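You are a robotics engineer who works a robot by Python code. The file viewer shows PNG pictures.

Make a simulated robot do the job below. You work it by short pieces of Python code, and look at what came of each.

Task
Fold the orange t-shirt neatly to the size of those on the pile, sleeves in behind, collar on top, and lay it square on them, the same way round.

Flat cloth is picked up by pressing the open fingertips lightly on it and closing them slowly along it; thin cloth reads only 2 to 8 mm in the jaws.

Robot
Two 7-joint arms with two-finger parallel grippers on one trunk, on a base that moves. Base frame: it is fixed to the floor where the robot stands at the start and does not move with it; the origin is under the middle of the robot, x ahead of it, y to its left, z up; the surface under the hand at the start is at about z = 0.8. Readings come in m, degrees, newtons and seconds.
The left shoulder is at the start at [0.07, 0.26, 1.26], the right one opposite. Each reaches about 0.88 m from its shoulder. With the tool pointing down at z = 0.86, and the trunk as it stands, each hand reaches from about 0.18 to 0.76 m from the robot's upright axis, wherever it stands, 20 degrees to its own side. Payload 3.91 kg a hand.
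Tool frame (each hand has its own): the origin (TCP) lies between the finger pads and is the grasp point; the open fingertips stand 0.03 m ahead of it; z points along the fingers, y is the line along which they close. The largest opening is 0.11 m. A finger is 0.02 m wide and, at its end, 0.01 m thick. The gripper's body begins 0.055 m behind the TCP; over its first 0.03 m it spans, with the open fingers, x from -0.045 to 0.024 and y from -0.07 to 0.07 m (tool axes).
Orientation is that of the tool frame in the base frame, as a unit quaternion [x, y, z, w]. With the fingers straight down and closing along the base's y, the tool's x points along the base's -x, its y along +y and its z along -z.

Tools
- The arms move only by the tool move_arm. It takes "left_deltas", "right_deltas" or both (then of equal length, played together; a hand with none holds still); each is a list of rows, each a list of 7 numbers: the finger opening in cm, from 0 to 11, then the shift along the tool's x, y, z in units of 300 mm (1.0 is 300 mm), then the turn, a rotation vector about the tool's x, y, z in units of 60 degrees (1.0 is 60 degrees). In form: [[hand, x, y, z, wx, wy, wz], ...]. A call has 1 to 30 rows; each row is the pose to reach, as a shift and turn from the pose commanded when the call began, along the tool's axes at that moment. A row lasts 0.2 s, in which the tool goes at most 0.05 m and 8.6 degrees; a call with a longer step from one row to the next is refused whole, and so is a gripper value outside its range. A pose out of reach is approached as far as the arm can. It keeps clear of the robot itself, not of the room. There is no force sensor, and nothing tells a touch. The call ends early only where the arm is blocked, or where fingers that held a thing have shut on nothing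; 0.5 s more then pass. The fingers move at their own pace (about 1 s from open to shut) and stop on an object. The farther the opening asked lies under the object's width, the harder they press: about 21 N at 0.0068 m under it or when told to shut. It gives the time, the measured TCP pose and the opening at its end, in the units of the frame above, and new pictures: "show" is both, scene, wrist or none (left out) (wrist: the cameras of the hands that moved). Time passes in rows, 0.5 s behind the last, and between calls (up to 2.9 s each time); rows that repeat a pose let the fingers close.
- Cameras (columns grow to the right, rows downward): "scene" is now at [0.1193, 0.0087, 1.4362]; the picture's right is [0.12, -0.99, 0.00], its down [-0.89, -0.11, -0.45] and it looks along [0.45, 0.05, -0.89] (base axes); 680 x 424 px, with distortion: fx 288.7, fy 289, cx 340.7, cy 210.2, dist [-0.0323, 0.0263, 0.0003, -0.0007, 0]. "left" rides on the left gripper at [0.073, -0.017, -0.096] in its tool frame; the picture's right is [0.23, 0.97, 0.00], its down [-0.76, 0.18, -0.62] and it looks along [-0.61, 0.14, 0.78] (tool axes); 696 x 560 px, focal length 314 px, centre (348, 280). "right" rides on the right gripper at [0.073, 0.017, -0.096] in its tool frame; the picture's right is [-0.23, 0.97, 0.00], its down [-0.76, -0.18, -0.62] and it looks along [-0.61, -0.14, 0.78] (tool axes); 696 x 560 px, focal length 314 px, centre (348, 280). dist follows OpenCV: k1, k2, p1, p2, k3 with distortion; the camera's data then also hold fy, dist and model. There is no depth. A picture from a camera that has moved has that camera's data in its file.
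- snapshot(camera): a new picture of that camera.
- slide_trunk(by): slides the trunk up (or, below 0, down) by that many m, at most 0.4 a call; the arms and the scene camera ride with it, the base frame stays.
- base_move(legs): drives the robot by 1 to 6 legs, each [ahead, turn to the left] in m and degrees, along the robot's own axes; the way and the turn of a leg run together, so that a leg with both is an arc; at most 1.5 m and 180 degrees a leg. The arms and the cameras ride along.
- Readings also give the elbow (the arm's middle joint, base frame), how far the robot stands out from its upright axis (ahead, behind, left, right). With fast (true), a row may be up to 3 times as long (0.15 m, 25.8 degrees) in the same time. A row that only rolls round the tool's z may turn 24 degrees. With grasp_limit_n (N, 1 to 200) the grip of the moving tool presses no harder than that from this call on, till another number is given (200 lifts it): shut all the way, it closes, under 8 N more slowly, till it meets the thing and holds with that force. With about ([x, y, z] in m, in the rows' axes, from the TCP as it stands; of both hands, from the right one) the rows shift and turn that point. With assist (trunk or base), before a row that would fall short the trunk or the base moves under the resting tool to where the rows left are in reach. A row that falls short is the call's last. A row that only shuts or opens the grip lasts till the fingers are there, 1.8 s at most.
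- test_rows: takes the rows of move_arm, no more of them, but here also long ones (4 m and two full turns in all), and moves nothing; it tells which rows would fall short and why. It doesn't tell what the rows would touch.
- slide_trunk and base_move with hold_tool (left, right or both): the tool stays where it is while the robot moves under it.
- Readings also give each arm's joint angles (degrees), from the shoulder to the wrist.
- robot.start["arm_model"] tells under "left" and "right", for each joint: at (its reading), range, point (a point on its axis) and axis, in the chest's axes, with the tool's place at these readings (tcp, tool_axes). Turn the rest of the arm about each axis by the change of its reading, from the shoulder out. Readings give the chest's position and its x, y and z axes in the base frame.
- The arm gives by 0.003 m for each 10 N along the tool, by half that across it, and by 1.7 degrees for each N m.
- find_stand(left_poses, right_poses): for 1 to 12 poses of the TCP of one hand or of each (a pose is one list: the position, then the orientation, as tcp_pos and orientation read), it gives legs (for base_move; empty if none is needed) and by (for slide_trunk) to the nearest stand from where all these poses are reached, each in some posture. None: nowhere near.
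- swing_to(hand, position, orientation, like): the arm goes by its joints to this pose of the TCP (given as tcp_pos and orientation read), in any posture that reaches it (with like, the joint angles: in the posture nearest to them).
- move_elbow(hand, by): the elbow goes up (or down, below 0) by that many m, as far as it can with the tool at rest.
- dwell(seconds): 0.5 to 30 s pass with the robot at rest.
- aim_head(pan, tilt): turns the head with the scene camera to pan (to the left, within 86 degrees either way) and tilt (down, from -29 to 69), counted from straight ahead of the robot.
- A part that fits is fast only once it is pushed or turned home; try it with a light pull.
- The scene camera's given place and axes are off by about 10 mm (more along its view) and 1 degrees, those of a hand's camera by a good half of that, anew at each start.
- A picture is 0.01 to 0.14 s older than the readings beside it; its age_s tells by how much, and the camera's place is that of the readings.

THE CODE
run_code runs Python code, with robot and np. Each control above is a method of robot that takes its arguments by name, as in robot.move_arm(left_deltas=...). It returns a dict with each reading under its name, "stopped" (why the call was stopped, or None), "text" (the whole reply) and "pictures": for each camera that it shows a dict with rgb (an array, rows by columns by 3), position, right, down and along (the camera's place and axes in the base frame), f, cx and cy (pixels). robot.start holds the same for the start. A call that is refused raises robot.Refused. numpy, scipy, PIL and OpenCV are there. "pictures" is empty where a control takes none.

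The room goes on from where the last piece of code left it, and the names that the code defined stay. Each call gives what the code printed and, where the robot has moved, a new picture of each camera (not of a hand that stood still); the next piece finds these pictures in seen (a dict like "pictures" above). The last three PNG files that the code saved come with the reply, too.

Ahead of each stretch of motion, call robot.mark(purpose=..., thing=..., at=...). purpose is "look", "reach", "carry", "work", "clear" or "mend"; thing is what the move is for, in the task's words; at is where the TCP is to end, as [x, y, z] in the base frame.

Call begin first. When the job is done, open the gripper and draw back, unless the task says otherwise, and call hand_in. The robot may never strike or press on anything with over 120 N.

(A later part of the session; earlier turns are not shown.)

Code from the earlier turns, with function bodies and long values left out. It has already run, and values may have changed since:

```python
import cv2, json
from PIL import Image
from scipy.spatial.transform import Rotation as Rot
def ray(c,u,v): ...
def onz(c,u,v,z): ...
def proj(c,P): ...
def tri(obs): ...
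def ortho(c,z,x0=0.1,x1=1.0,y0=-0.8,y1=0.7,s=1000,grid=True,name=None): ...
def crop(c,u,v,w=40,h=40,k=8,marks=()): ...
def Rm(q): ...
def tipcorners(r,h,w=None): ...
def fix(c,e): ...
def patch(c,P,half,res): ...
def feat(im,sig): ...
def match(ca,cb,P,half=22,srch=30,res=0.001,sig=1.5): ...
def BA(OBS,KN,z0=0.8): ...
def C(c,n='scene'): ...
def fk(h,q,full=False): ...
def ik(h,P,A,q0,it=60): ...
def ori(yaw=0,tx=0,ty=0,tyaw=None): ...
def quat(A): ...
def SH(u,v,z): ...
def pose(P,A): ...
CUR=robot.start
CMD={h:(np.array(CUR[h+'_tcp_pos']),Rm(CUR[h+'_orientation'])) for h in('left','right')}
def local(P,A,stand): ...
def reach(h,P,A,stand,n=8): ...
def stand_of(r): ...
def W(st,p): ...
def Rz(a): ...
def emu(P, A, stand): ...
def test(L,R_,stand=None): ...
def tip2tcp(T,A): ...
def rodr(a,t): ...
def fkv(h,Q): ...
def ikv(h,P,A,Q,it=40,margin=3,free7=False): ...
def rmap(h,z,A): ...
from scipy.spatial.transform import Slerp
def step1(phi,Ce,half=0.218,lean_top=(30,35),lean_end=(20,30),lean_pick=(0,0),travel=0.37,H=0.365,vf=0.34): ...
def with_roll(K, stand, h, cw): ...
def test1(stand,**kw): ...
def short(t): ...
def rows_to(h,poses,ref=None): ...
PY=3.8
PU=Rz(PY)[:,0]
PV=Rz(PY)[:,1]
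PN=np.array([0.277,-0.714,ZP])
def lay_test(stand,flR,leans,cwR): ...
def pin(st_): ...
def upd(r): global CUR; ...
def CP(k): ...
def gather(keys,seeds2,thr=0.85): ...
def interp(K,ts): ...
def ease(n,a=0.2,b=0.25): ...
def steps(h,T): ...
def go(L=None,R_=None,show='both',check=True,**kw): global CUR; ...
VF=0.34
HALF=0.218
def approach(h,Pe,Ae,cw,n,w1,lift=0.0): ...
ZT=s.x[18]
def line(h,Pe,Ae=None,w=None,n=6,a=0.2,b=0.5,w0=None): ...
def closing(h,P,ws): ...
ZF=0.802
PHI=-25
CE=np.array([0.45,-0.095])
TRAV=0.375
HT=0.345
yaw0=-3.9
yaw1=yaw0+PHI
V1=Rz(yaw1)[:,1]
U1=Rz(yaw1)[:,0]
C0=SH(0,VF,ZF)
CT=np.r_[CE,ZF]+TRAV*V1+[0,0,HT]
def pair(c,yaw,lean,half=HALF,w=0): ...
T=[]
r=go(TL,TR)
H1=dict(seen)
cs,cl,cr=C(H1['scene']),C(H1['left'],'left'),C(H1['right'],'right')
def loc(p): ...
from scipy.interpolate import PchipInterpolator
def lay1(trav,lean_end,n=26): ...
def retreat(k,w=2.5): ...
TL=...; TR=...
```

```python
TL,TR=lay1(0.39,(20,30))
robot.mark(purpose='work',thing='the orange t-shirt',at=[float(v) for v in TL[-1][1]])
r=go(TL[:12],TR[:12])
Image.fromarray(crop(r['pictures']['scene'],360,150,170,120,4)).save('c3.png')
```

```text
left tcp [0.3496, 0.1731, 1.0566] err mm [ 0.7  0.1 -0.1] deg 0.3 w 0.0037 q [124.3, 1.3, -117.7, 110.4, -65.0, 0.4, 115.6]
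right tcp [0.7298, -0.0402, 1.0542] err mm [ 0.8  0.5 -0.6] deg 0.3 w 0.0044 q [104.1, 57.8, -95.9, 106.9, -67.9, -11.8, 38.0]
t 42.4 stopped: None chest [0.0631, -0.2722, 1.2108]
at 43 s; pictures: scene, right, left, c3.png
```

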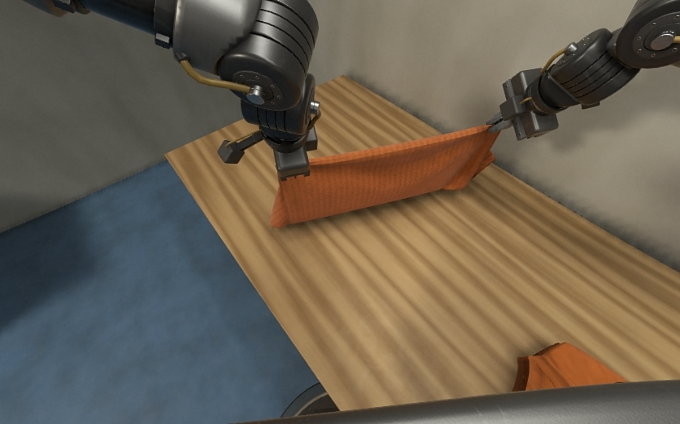

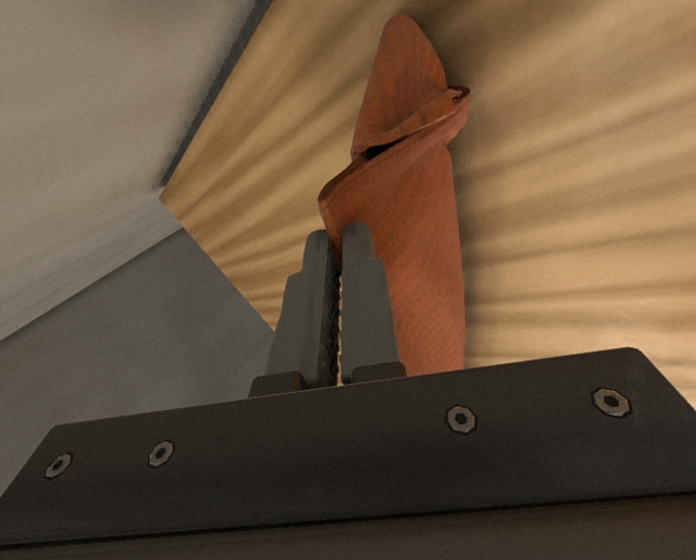

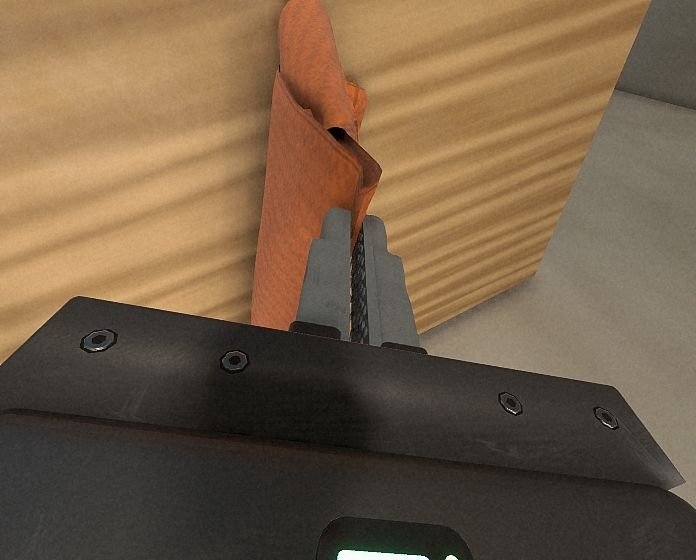

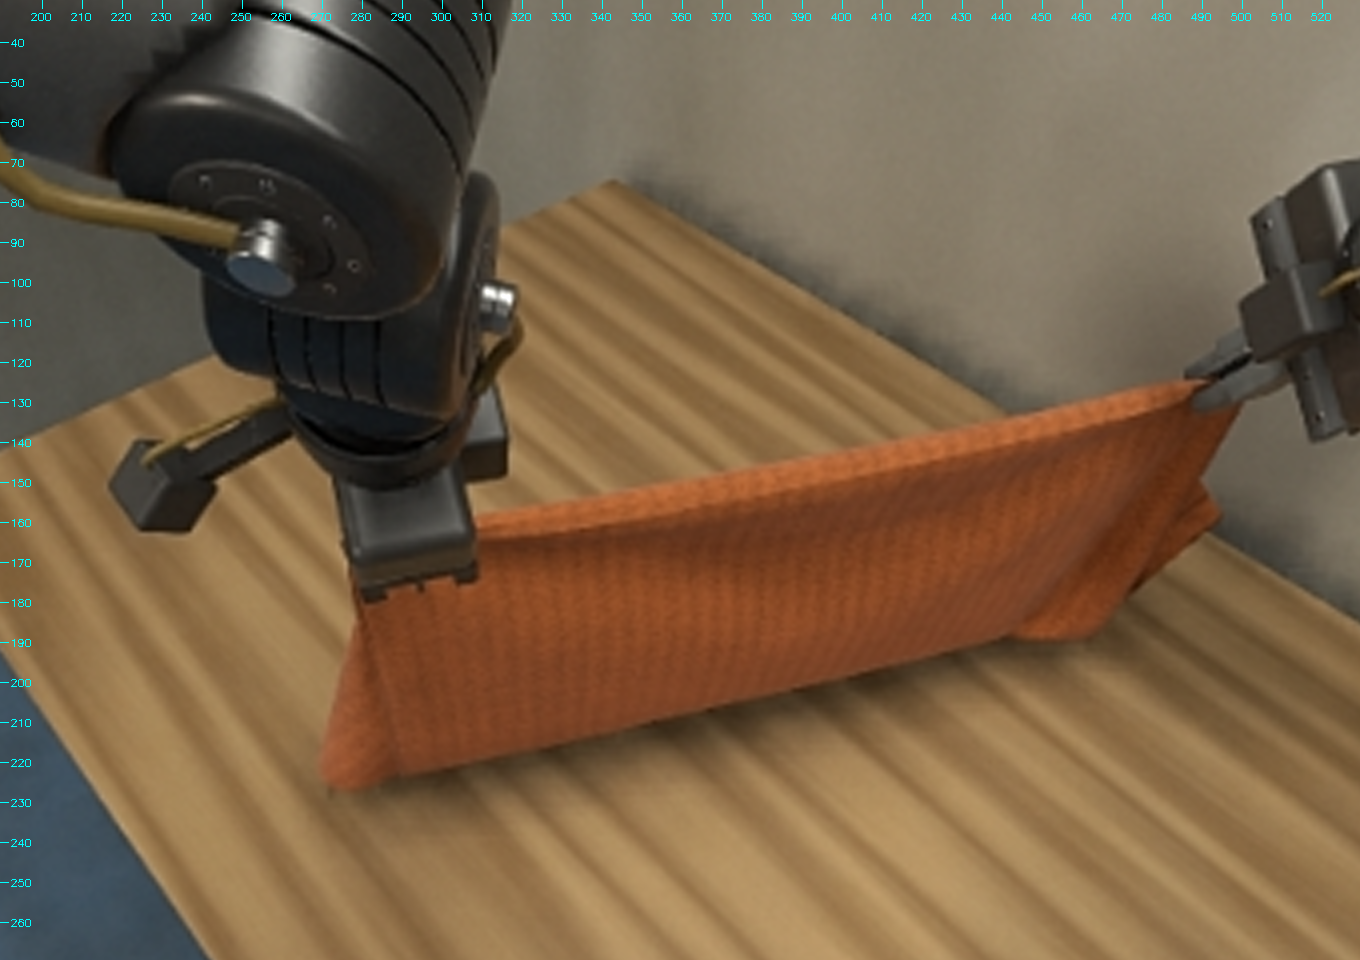

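```python
r=go(TL[12:],TR[12:])
Image.fromarray(crop(r['pictures']['scene'],400,250,200,150,4)).save('c3.png')
```

```text
left tcp [0.2475, -0.0121, 0.8443] err mm [ 0.6 -0.3  0.1] deg 0.2 w 0.0037 q [95.0, -23.5, -124.3, 126.8, -76.8, -24.8, 160.9]
right tcp [0.6278, -0.2264, 0.8413] err mm [ 1.4  0.2 -0.7] deg 0.2 w 0.0044 q [73.0, 81.4, -109.2, 130.7, -31.0, -37.7, 16.8]
t 46.4 stopped: None chest [0.0631, -0.2723, 1.2107]
at 46 s; pictures: scene, right, left, c3.png
```

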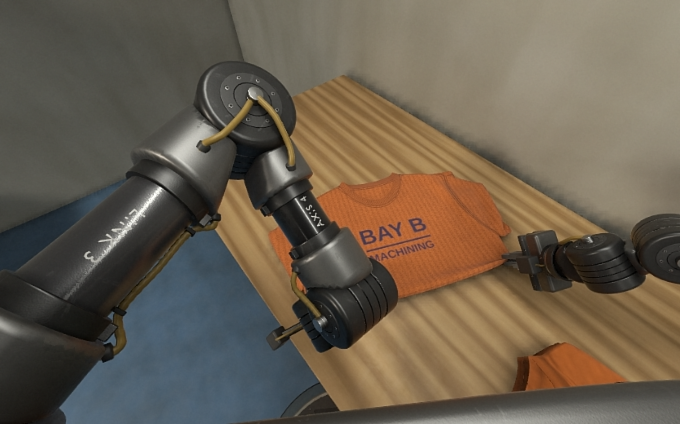

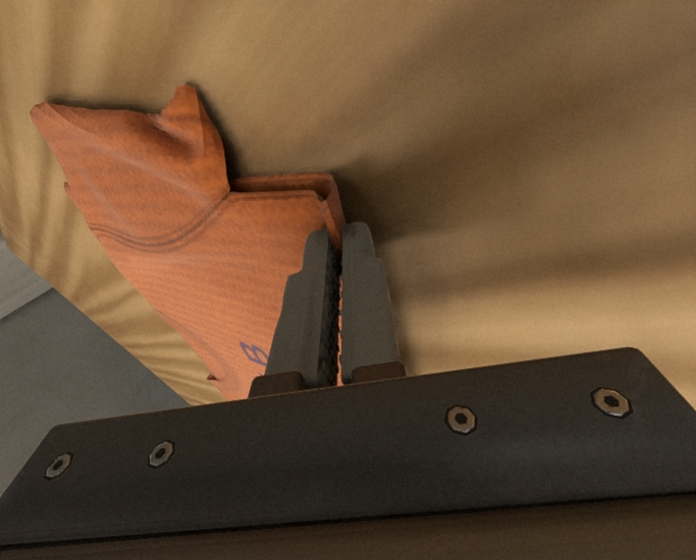

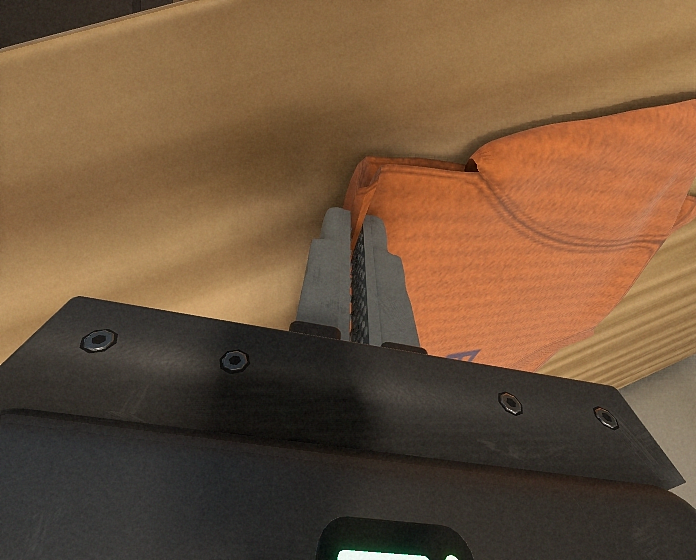

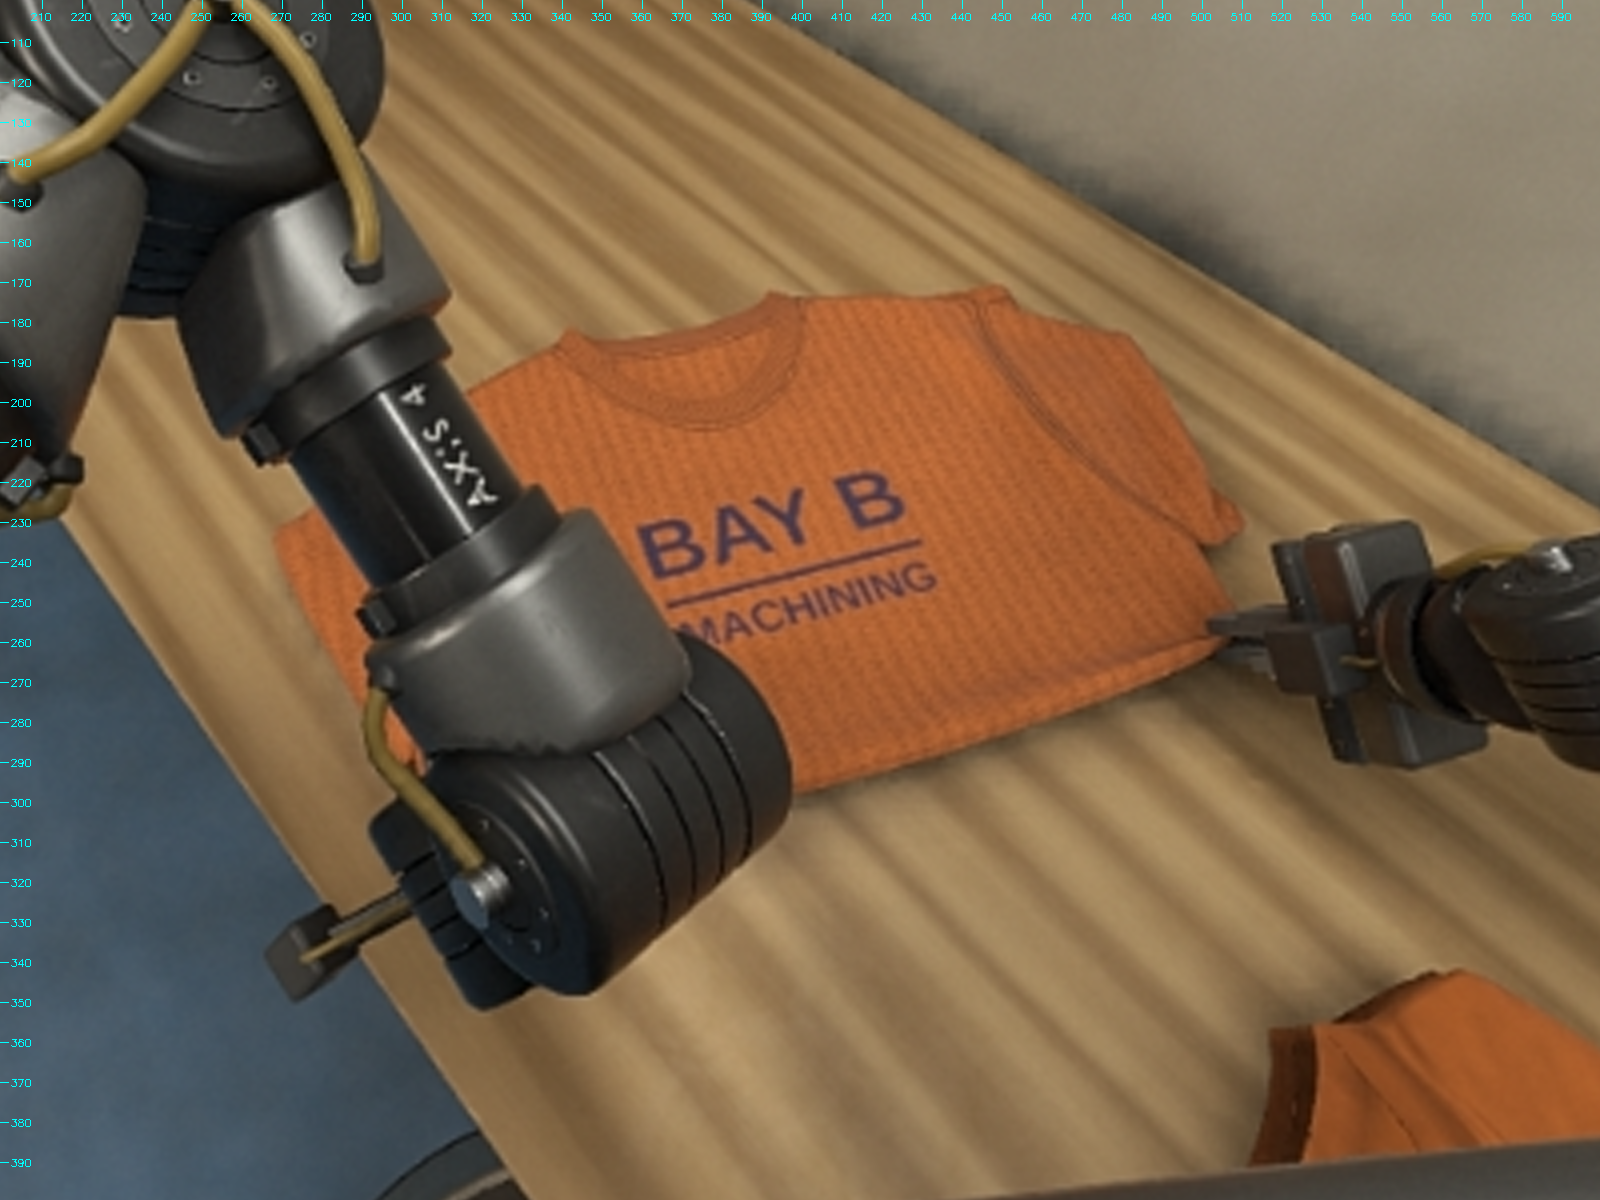

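```python
def spline(K,n,a=0.15,b=0.25,x=None):
    from scipy.spatial.transform import RotationSpline
    Pm=np.array([k[1] for k in K]);Rs=Rot.from_matrix([k[2] for k in K])
    if x is None:
        d=np.linalg.norm(np.diff(Pm,axis=0),axis=1)+0.2*(Rs[:-1].inv()*Rs[1:]).magnitude()+1e-4;x=np.r_[0,np.cumsum(d)]/d.sum()
    f=PchipInterpolator(x,Pm);sl=Slerp(x,Rs);w=[k[0] for k in K]
    return [(round(float(np.interp(t,x,w)),1),f(t),sl(min(t,1)).as_matrix()) for t in ease(n,a,b)]
def cur(h,w): return (w,CMD[h][0],CMD[h][1])
kl,kr=cur('left',2.5),cur('right',2.5)
A2=ori(yaw1-90)
TL=[kl]+spline([kl,(2.5,kl[1]-0.03*kl[2][:,2]+[0,0,0.008],kl[2]),(3,kl[1]+[0,0.0,0.075],ori(yaw1-5,0,12,yaw1)),(6,np.array([0.33,0.27,0.99]),A2)],20)
TR=[kr]+spline([kr,(2.5,kr[1]-0.035*kr[2][:,2]+[0,0,0.008],kr[2]),(3,kr[1]+[-0.02,-0.02,0.075],ori(yaw1+185,0,20,yaw1)),(6,np.array([0.55,-0.24,0.98]),A2)],20)
print(steps('left',TL),steps('right',TR))
robot.mark(purpose='clear',thing='the orange t-shirt',at=[float(v) for v in TL[-1][1]])
r=go(TL,TR)
if r:
    H2=r['pictures']
    Image.fromarray(crop(H2['scene'],400,250,200,150,4)).save('c3.png')
    ortho(C(H2['scene']),0.803,x0=0.1,x1=0.95,y0=-0.4,y1=0.45,s=1500,name='o1.png')
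```

```text
[0.029 6.323] [0.022 7.088]
NOT RUN: right hand would fall short: row 17, 18, 19, 20, 21 (row 17: joint 3, 4 at its end (1 is at the shoulder); short by 0.005 m and 6.0 degrees; another posture of the arm reaches the last pose; with assist the robot looks for a place from which the rows are in reach)
at 46 s; pictures: scene
```

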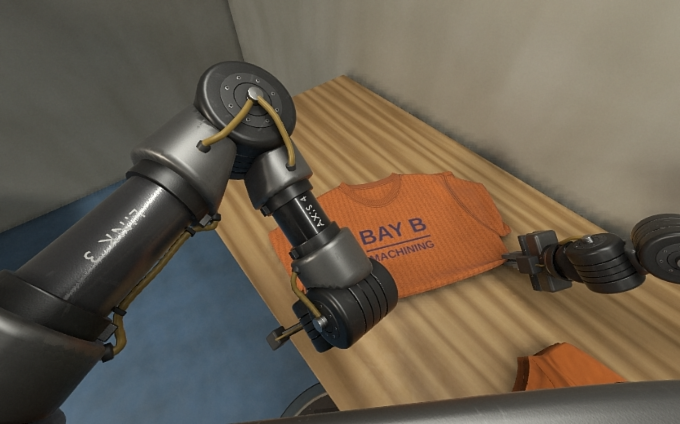

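```python
for pe in([0.58,-0.19,0.96],[0.60,-0.17,0.96],[0.56,-0.14,0.96]):
    TR=[kr]+spline([kr,(2.5,kr[1]-0.035*kr[2][:,2]+[0,0,0.008],kr[2]),(3,kr[1]+[-0.015,-0.005,0.075],ori(yaw1+185,0,15,yaw1)),(6,np.array(pe),A2)],20)
    t=test(TL,TR);print(pe,steps('right',TR),short(t))
    if 'every row' in t and steps('right',TR)[1]<8.5: break
r=go(TL,TR)
if r:
    H2=r['pictures']
    Image.fromarray(crop(H2['scene'],400,250,200,150,4)).save('c3.png')
    ortho(C(H2['scene']),0.803,x0=0.1,x1=0.95,y0=-0.4,y1=0.45,s=1500,name='o1.png')
```

```text
[0.58, -0.19, 0.96] [0.021 7.346] every row is in reach
left tcp [0.3302, 0.2699, 0.9899] err mm [ 0.2 -0.1 -0.1] deg 0.3 w 0.0587 q [112.2, 9.4, -124.9, 82.8, -61.3, 25.4, -6.9]
right tcp [0.5804, -0.1905, 0.9596] err mm [ 0.4 -0.5 -0.4] deg 0.2 w 0.0594 q [112.3, 55.9, -118.0, 133.4, -74.9, 2.6, -25.0]
t 51.4 stopped: None chest [0.0629, -0.2725, 1.2101]
at 51 s; pictures: scene, right, left, c3.png, o1.png
```

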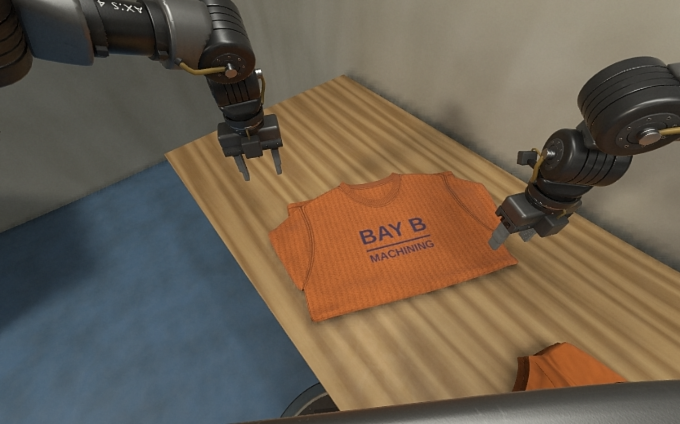

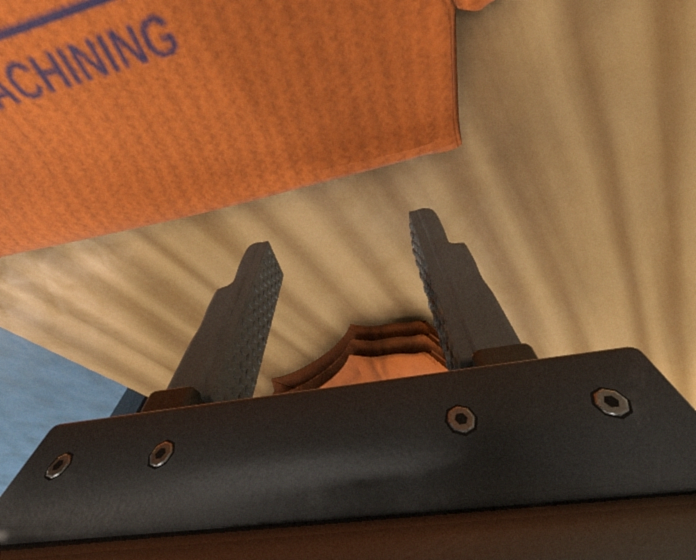

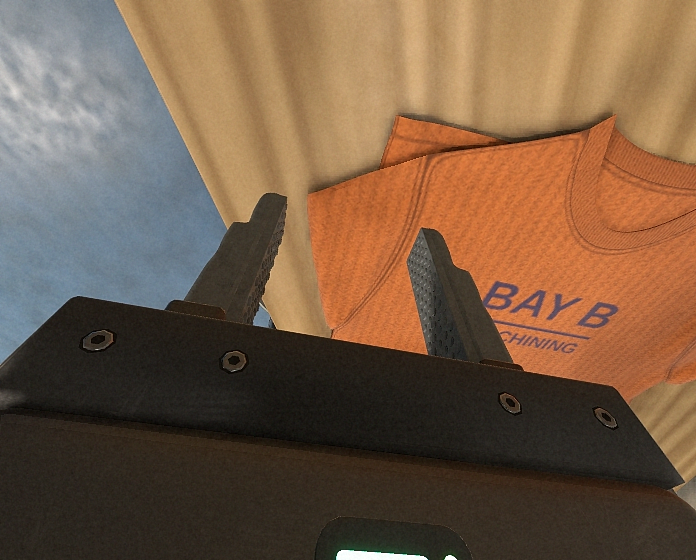

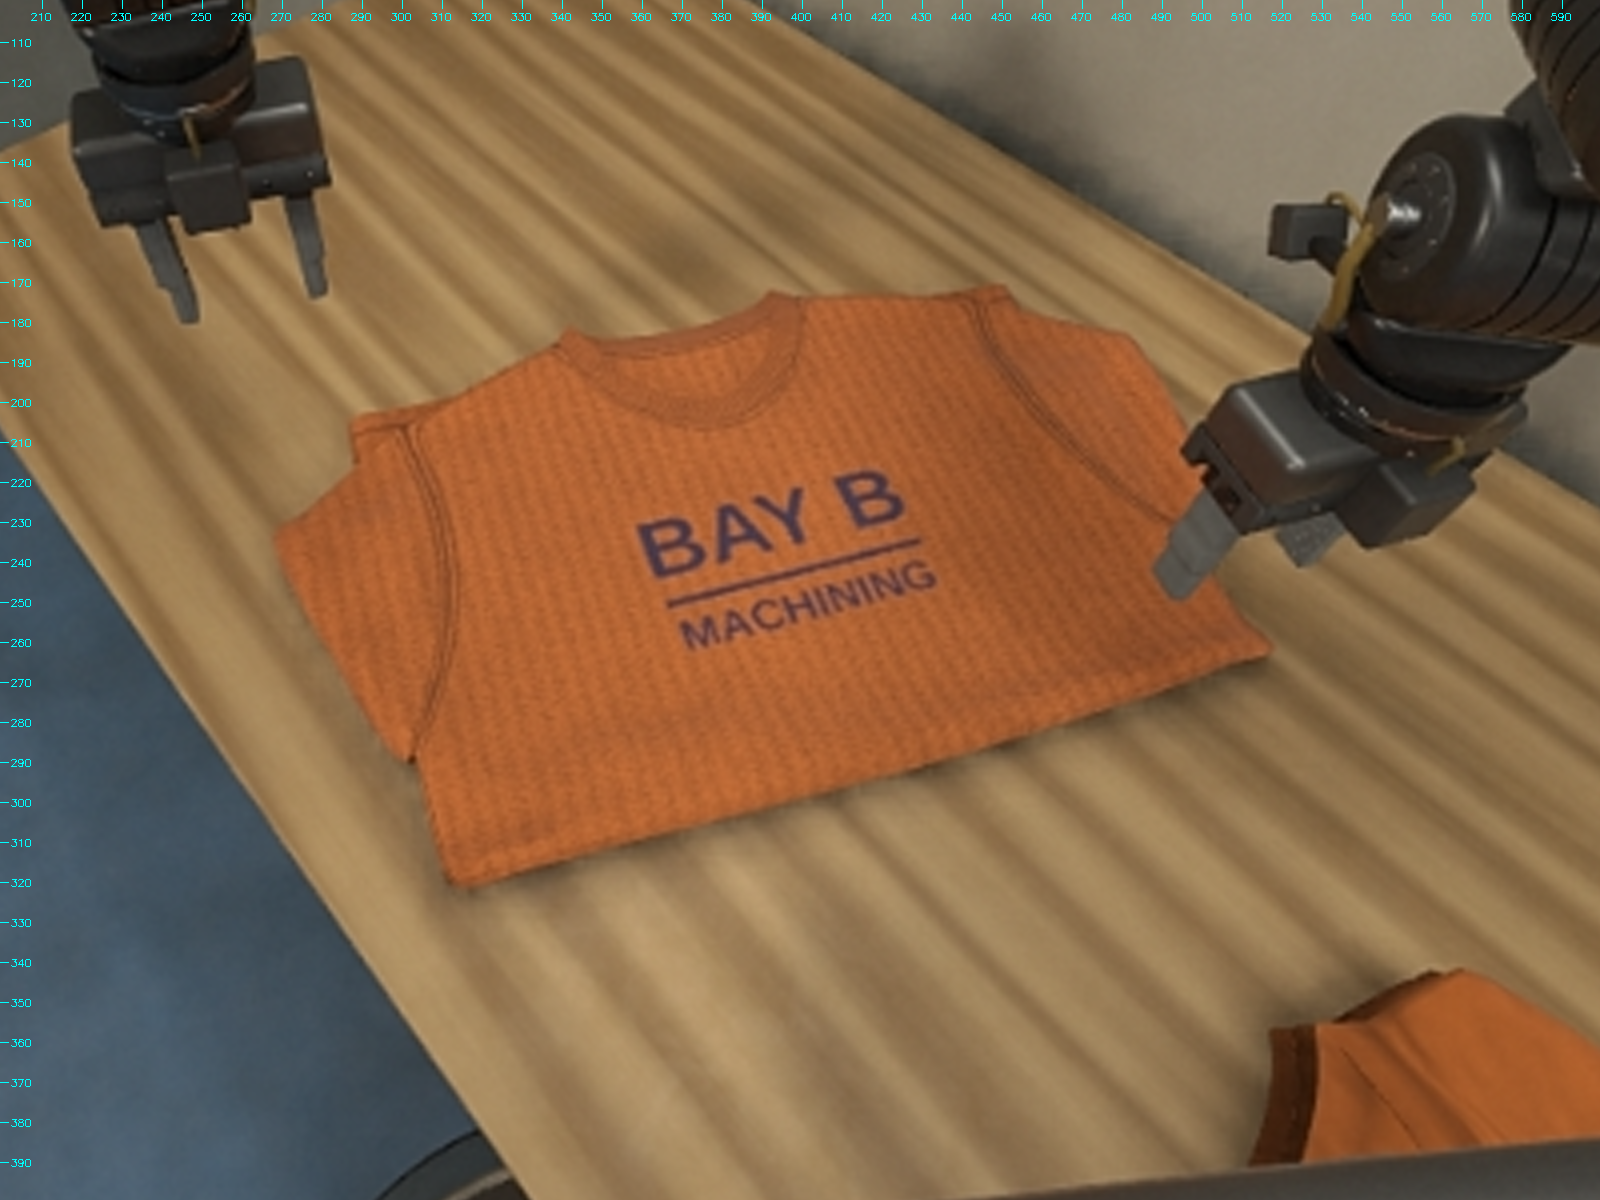

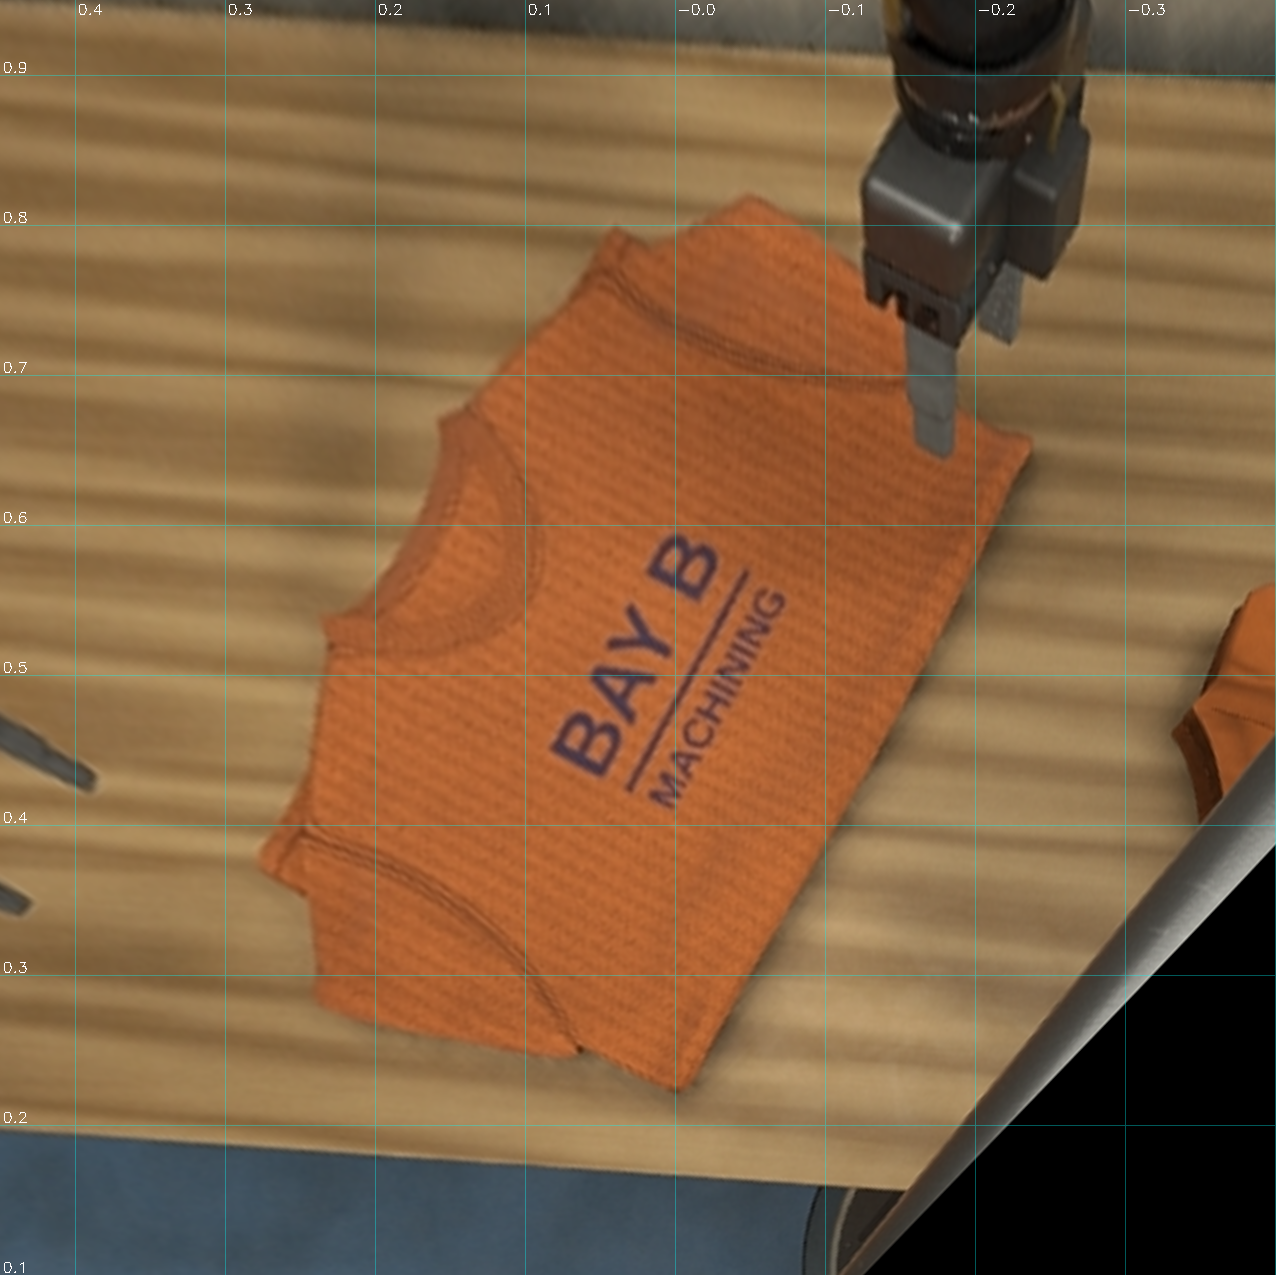

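```python
def ortho2(c,z,Org,yaw,u0,u1,v0,v1,s=2000,step=0.05,name=None,marks=()):
    U,V=Rz(yaw)[:,0],Rz(yaw)[:,1]
    us=np.arange(u0,u1,1/s);vs=np.arange(v1,v0,-1/s);Vv,Uu=np.meshgrid(vs,us,indexing='ij')
    P=np.r_[Org[:2],z]+Uu[...,None]*U+Vv[...,None]*V
    uv=proj(c,P).astype(np.float32);im=cv2.remap(np.ascontiguousarray(c['rgb']),uv[...,0],uv[...,1],cv2.INTER_CUBIC);ov=im.copy()
    for u in np.arange(np.ceil(u0/step)*step,u1,step):
        q=int(round((u-u0)*s));cv2.line(ov,(q,0),(q,im.shape[0]),(0,255,255),1)
        for x in(im,ov):cv2.putText(x,'%.2f'%u,(q+2,14),0,0.45,(255,255,255),1)
    for v in np.arange(np.ceil(v0/step)*step,v1,step):
        q=int(round((v1-v)*s));cv2.line(ov,(0,q),(im.shape[1],q),(0,255,255),1)
        for x in(im,ov):cv2.putText(x,'%.2f'%v,(2,q-3),0,0.45,(255,255,255),1)
    im=cv2.addWeighted(im,0.7,ov,0.3,0)
    for poly in marks:
        cv2.polylines(im,[np.array([[(p[0]-u0)*s,(v1-p[1])*s] for p in poly]).round().astype(np.int32)],True,(0,255,0),1)
    if name: Image.fromarray(im).save(name)
    return im
cs,cl,cr=C(H2['scene']),C(H2['left'],'left'),C(H2['right'],'right')
O2=np.array([0.4425,-0.108,0])
def l2(p): d=p-O2;return np.round([d@U1,d@V1,p[2]],4)
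for n,o in(('collar tip near',[(cs,341.8,181.2),(cl,615,114)]),('hem corner near',[(cs,287.8,203.3),(cl,397,114.5)]),('shoulder seam',[(cs,301,205.5),(cl,424,157)]),('sleeve fold top',[(cs,268,232),(cl,308,195)]),('rule near',[(cs,366.5,251),(cl,489,322)]),('rule far',[(cs,429.5,234.8),(cl,589,337.5)]),('U far',[(cs,517.5,262),(cr,461,145)])):
    p,e=tri(o);print(n,l2(p),e)
ortho2(cs,0.805,O2,yaw1,-0.38,0.38,-0.06,0.42,name='o1.png')
ortho2(cl,0.803,O2,yaw1,-0.36,0.05,0.15,0.42,s=3500,step=0.02,name='o2.png')
Image.fromarray(crop(H2['left'],500,170,170,90,5)).save('c1.png')
```

```text
collar tip near [-0.0823  0.3441  0.8088] [0.0014, 0.0014]
hem corner near [-0.2464  0.3036  0.8085] [0.0015, 0.0015]
shoulder seam [-0.2144  0.28    0.816 ] [0.0024, 0.0024]
sleeve fold top [-0.306   0.2224  0.8136] [0.0005, 0.0005]
rule near [-0.0765  0.1129  0.8143] [0.0113, 0.0113]
rule far [0.0817 0.1129 0.8075] [0.0021, 0.0021]
U far [ 0.2422 -0.014   0.8126] [0.0007, 0.0007]
at 51 s; pictures: o1.png, o2.png, c1.png
```

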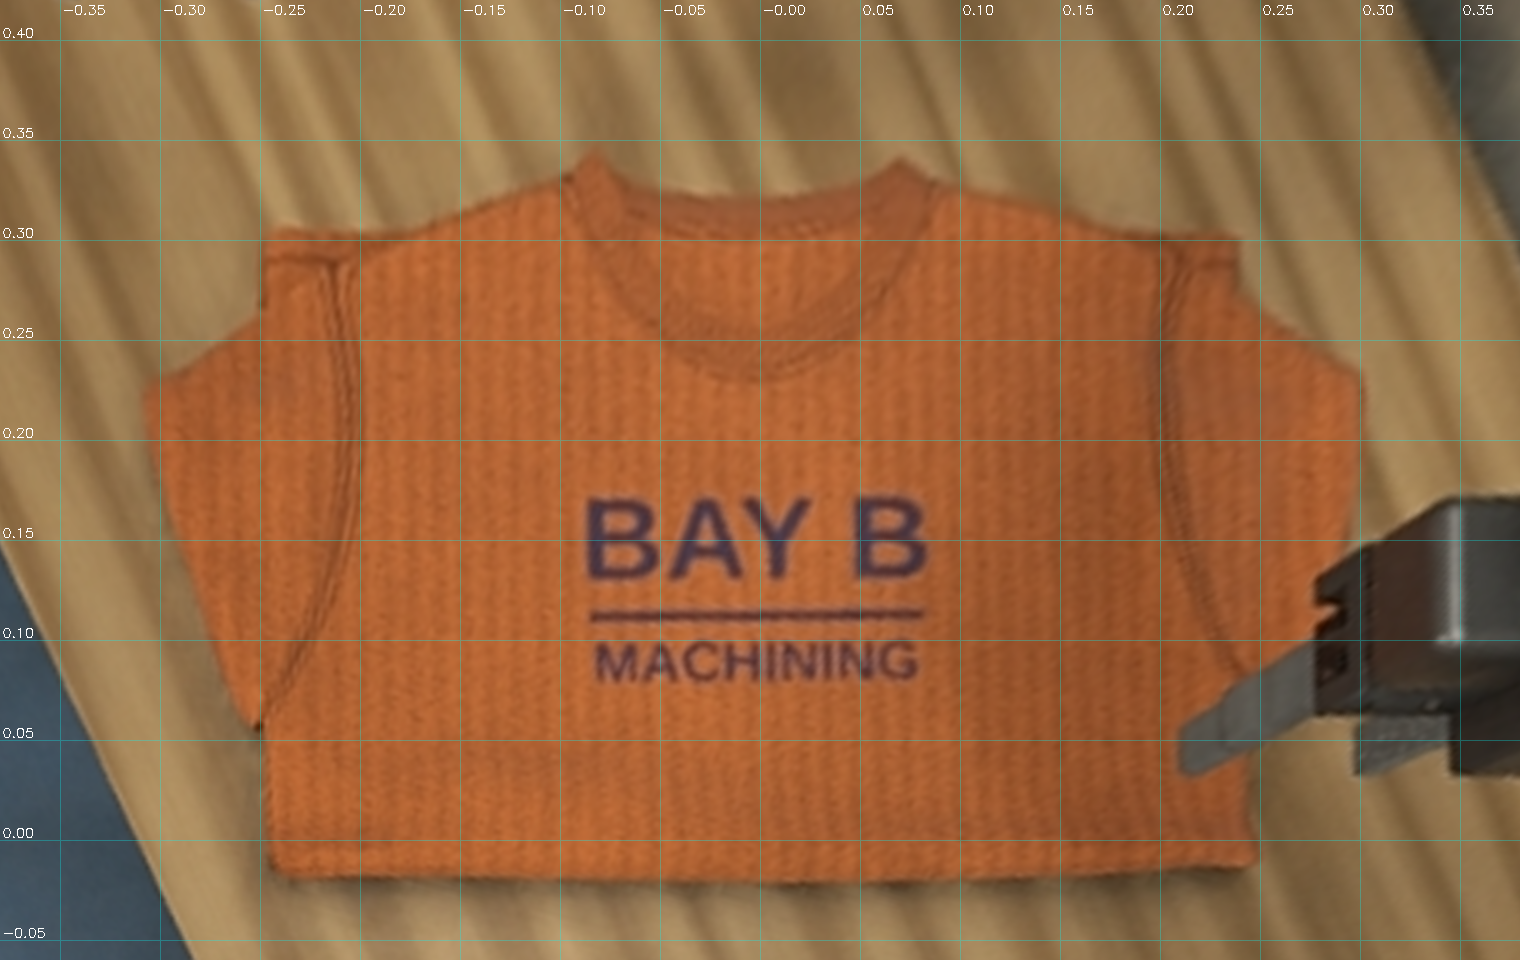

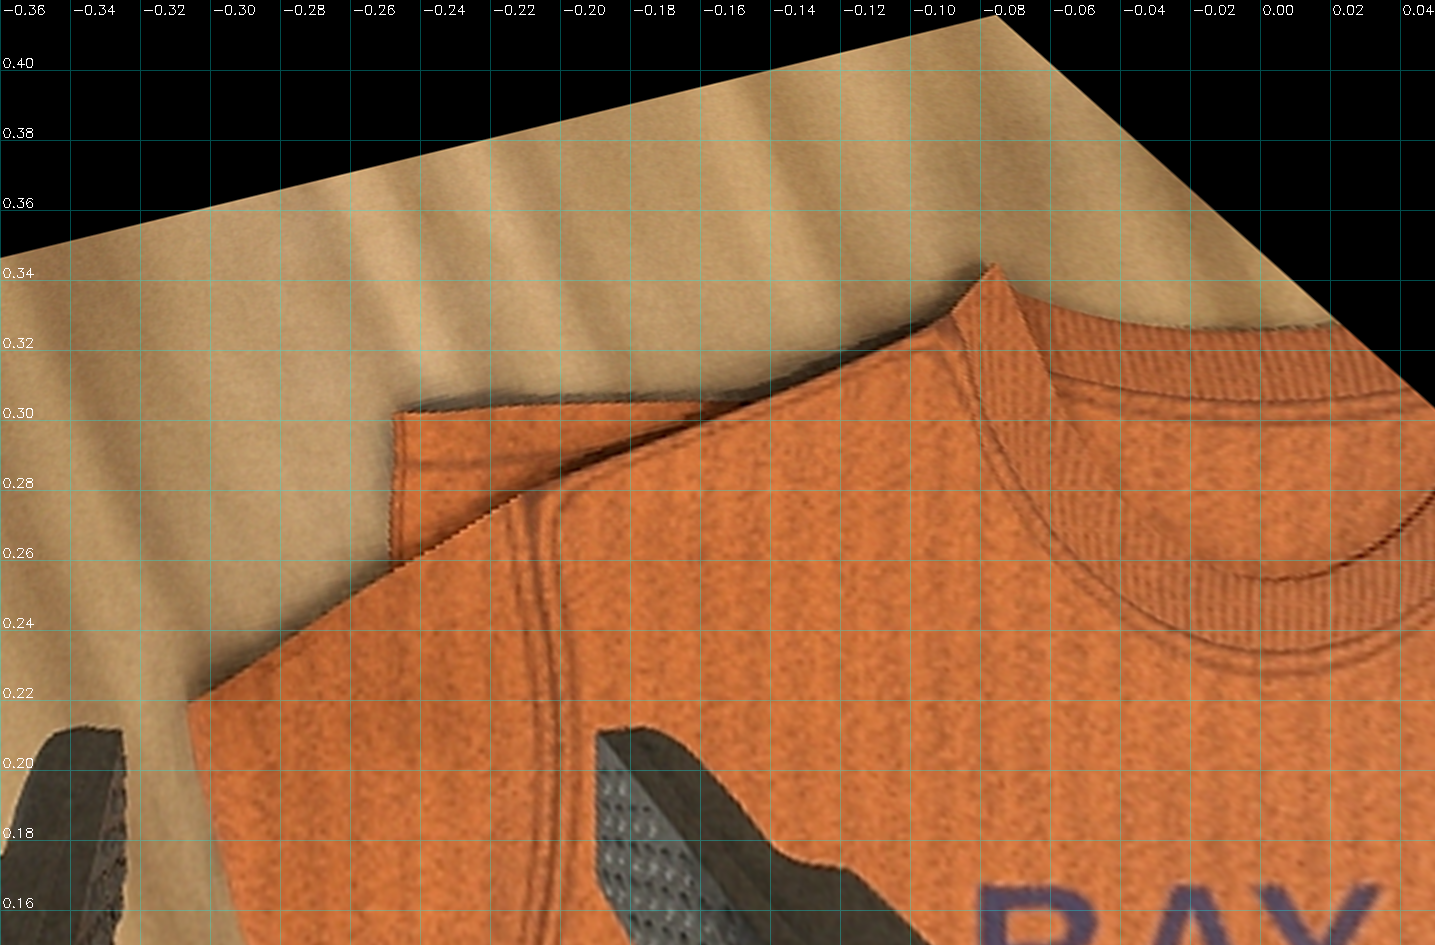

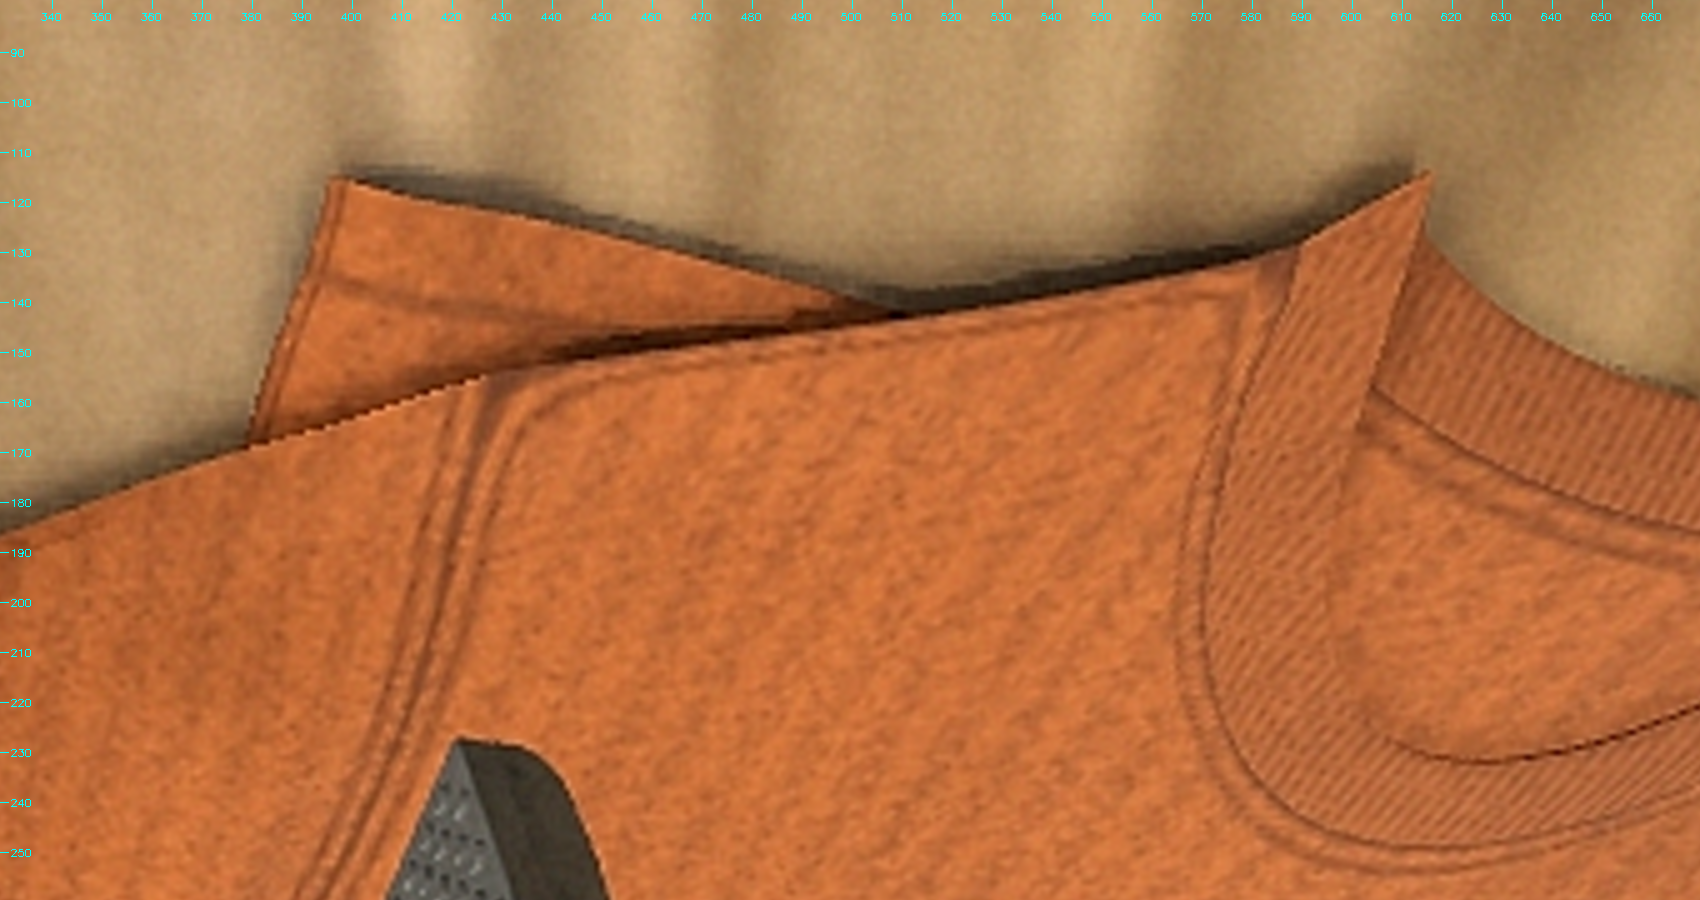

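```python
UF=-0.147;VL=0.282;VR=0.008;SEP=VL-VR
def P2(u,v,z): return O2+u*U1+v*V1+[0,0,z]
def pair2(c,yaw,lean,w=0,sep=None):
    sep=SEP if sep is None else sep
    V=Rz(yaw)[:,1];lean=lean if hasattr(lean,'__len__') else (lean,lean);out=[]
    for sg,ln in((1,lean[0]),(-1,lean[1])):
        A=ori(yaw-90,ln,0,yaw);out.append((w,tip2tcp(np.array(c)+sg*sep/2*V,A),A))
    return out
def sides(T): return [t[0] for t in T],[t[1] for t in T]
C2=P2(UF,(VL+VR)/2,0.805)
def lift2(stand,top_local=(0.52,0.0),zt=1.25,yaw_local=0,lean=20,n=6):
    ct=np.array(W(stand[:3],[top_local[0],top_local[1],zt]));yt=stand[2]+yaw_local;T=[]
    for t in np.arange(1,n+1)/n:
        c=C2+(ct-C2)*np.array([t**1.5,t**1.5,t]);T.append(pair2(c,yaw1+(yt-yaw1)*t**1.7,lean*t**1.5))
    return T
bx,by,bh=CUR['robot x, y, heading']
for hd in(bh,44,37,30):
    stand=(bx,by,hd,0)
    T=[pair2(C2+[0,0,0.06],yaw1,0,6),pair2(C2,yaw1,0,6)]+lift2(stand)
    print(hd,short(test(*sides(T),stand)))
```

```text
51.0 every row is in reach
44 every row is in reach
37 every row is in reach
30 every row is in reach
at 51 s; pictures: scene
```

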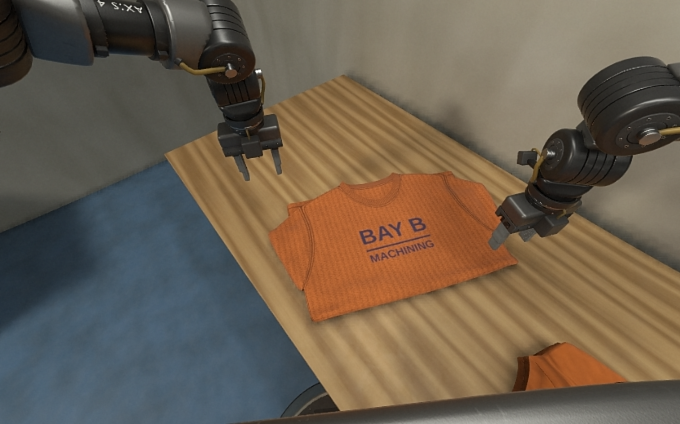

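```python
def chain(segs):
    L,R_=[],[]
    for T,stand in segs:
        for a,b in T:
            L.append((a[0],)+emu(a[1],a[2],stand));R_.append((b[0],)+emu(b[1],b[2],stand))
    return short(robot.test_rows(left_deltas=rows_to('left',L),right_deltas=rows_to('right',R_))['text'])
def PP(u,h,dv=0): return PN+u*PU+((VL+VR)/2+0.019+dv)*PV+[0,0,h]
here=(bx,by,bh,0)
for st2 in[(-0.2,-0.57,4,0.12),(-0.2,-0.57,4,0.2),(-0.17,-0.57,4,0.2),(-0.22,-0.57,4,0.12),(-0.2,-0.52,0,0.15),(-0.17,-0.5,-5,0.2)]:
    for le in(35,45):
        T1=[pair2(C2+[0,0,0.06],yaw1,0,6),pair2(C2,yaw1,0,6)]+lift2(here,zt=1.20)
        T2=[pair2(PP(u,h),PY,ln) for u,h,ln in[(0.06,0.50,20),(0.10,0.44,20),(0.2,0.36,25),(0.30,0.27,30),(0.165,0.15,32),(0.075,0.08,le),(0.02,0.02,le)]]
        T2.append([(3,k[1]-0.05*k[2][:,2],k[2]) for k in T2[-1]])
        print(st2,le,chain([(T1,here),(T2,st2)]))
```

```text
(-0.2, -0.57, 4, 0.12) 35 every row is in reach
(-0.2, -0.57, 4, 0.12) 45 left hand would fall short: row 16 (row 16: joint 3, 5 at its end ; short by 0.022 m and 0.0 
(-0.2, -0.57, 4, 0.2) 35 every row is in reach
(-0.2, -0.57, 4, 0.2) 45 every row is in reach
(-0.17, -0.57, 4, 0.2) 35 every row is in reach
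(-0.17, -0.57, 4, 0.2) 45 every row is in reach
(-0.22, -0.57, 4, 0.12) 35 every row is in reach
(-0.22, -0.57, 4, 0.12) 45 every row is in reach
(-0.2, -0.52, 0, 0.15) 35 every row is in reach
(-0.2, -0.52, 0, 0.15) 45 left hand would fall short: row 16 (row 16: joint 3, 5 at its end ; short by 0.027 m and 0.0 
(-0.17, -0.5, -5, 0.2) 35 every row is in reach
(-0.17, -0.5, -5, 0.2) 45 left hand would fall short: row 16 (row 16: joint 3, 5 at its end ; short by 0.051 m and 0.0  || right hand would fall short: row 16 (row 16: joint 3, 7 at its end ; short by 0.011 m and 0.0
at 51 s; pictures: scene
```

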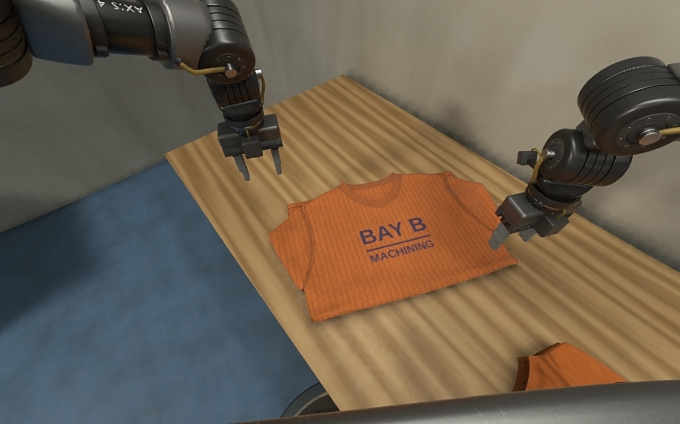

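```python
zc=0.8330
PL,PR=P2(UF,VL,zc),P2(UF,VR,zc)
TL=spline([cur('left',6),(6,PL+[-0.008,0.004,0.05],A2),(6,PL+[0,0,0.015],A2),(6,PL,A2)],14,0.2,0.55)
TR=spline([cur('right',6),(6,PR+[0.015,-0.01,0.055],A2),(6,PR+[0,0,0.015],A2),(6,PR,A2)],14,0.2,0.55)
print(steps('left',TL),steps('right',TR),[round(k[1][2],4) for k in TR[-5:]])
robot.mark(purpose='reach',thing='the orange t-shirt',at=[float(v) for v in PL])
r=go(TL,TR)
```

```text
[0.027 0.   ] [0.047 0.   ] [np.float64(0.8787), np.float64(0.8602), np.float64(0.8469), np.float64(0.8391), np.float64(0.833)]
left tcp [0.4506, 0.2094, 0.8347] err mm [ 0.5 -0.5  1.7] deg 0.1 w 0.0587 q [88.4, -16.0, -130.3, 40.7, -60.1, 27.9, -15.2]
right tcp [0.3178, -0.03, 0.8347] err mm [ 0.1 -0.   1.7] deg 0.4 w 0.0594 q [89.7, 0.5, -115.8, 119.2, -67.3, -12.8, 16.5]
t 54.6 stopped: None chest [0.0624, -0.2733, 1.21]
at 55 s; pictures: scene, right, left
```

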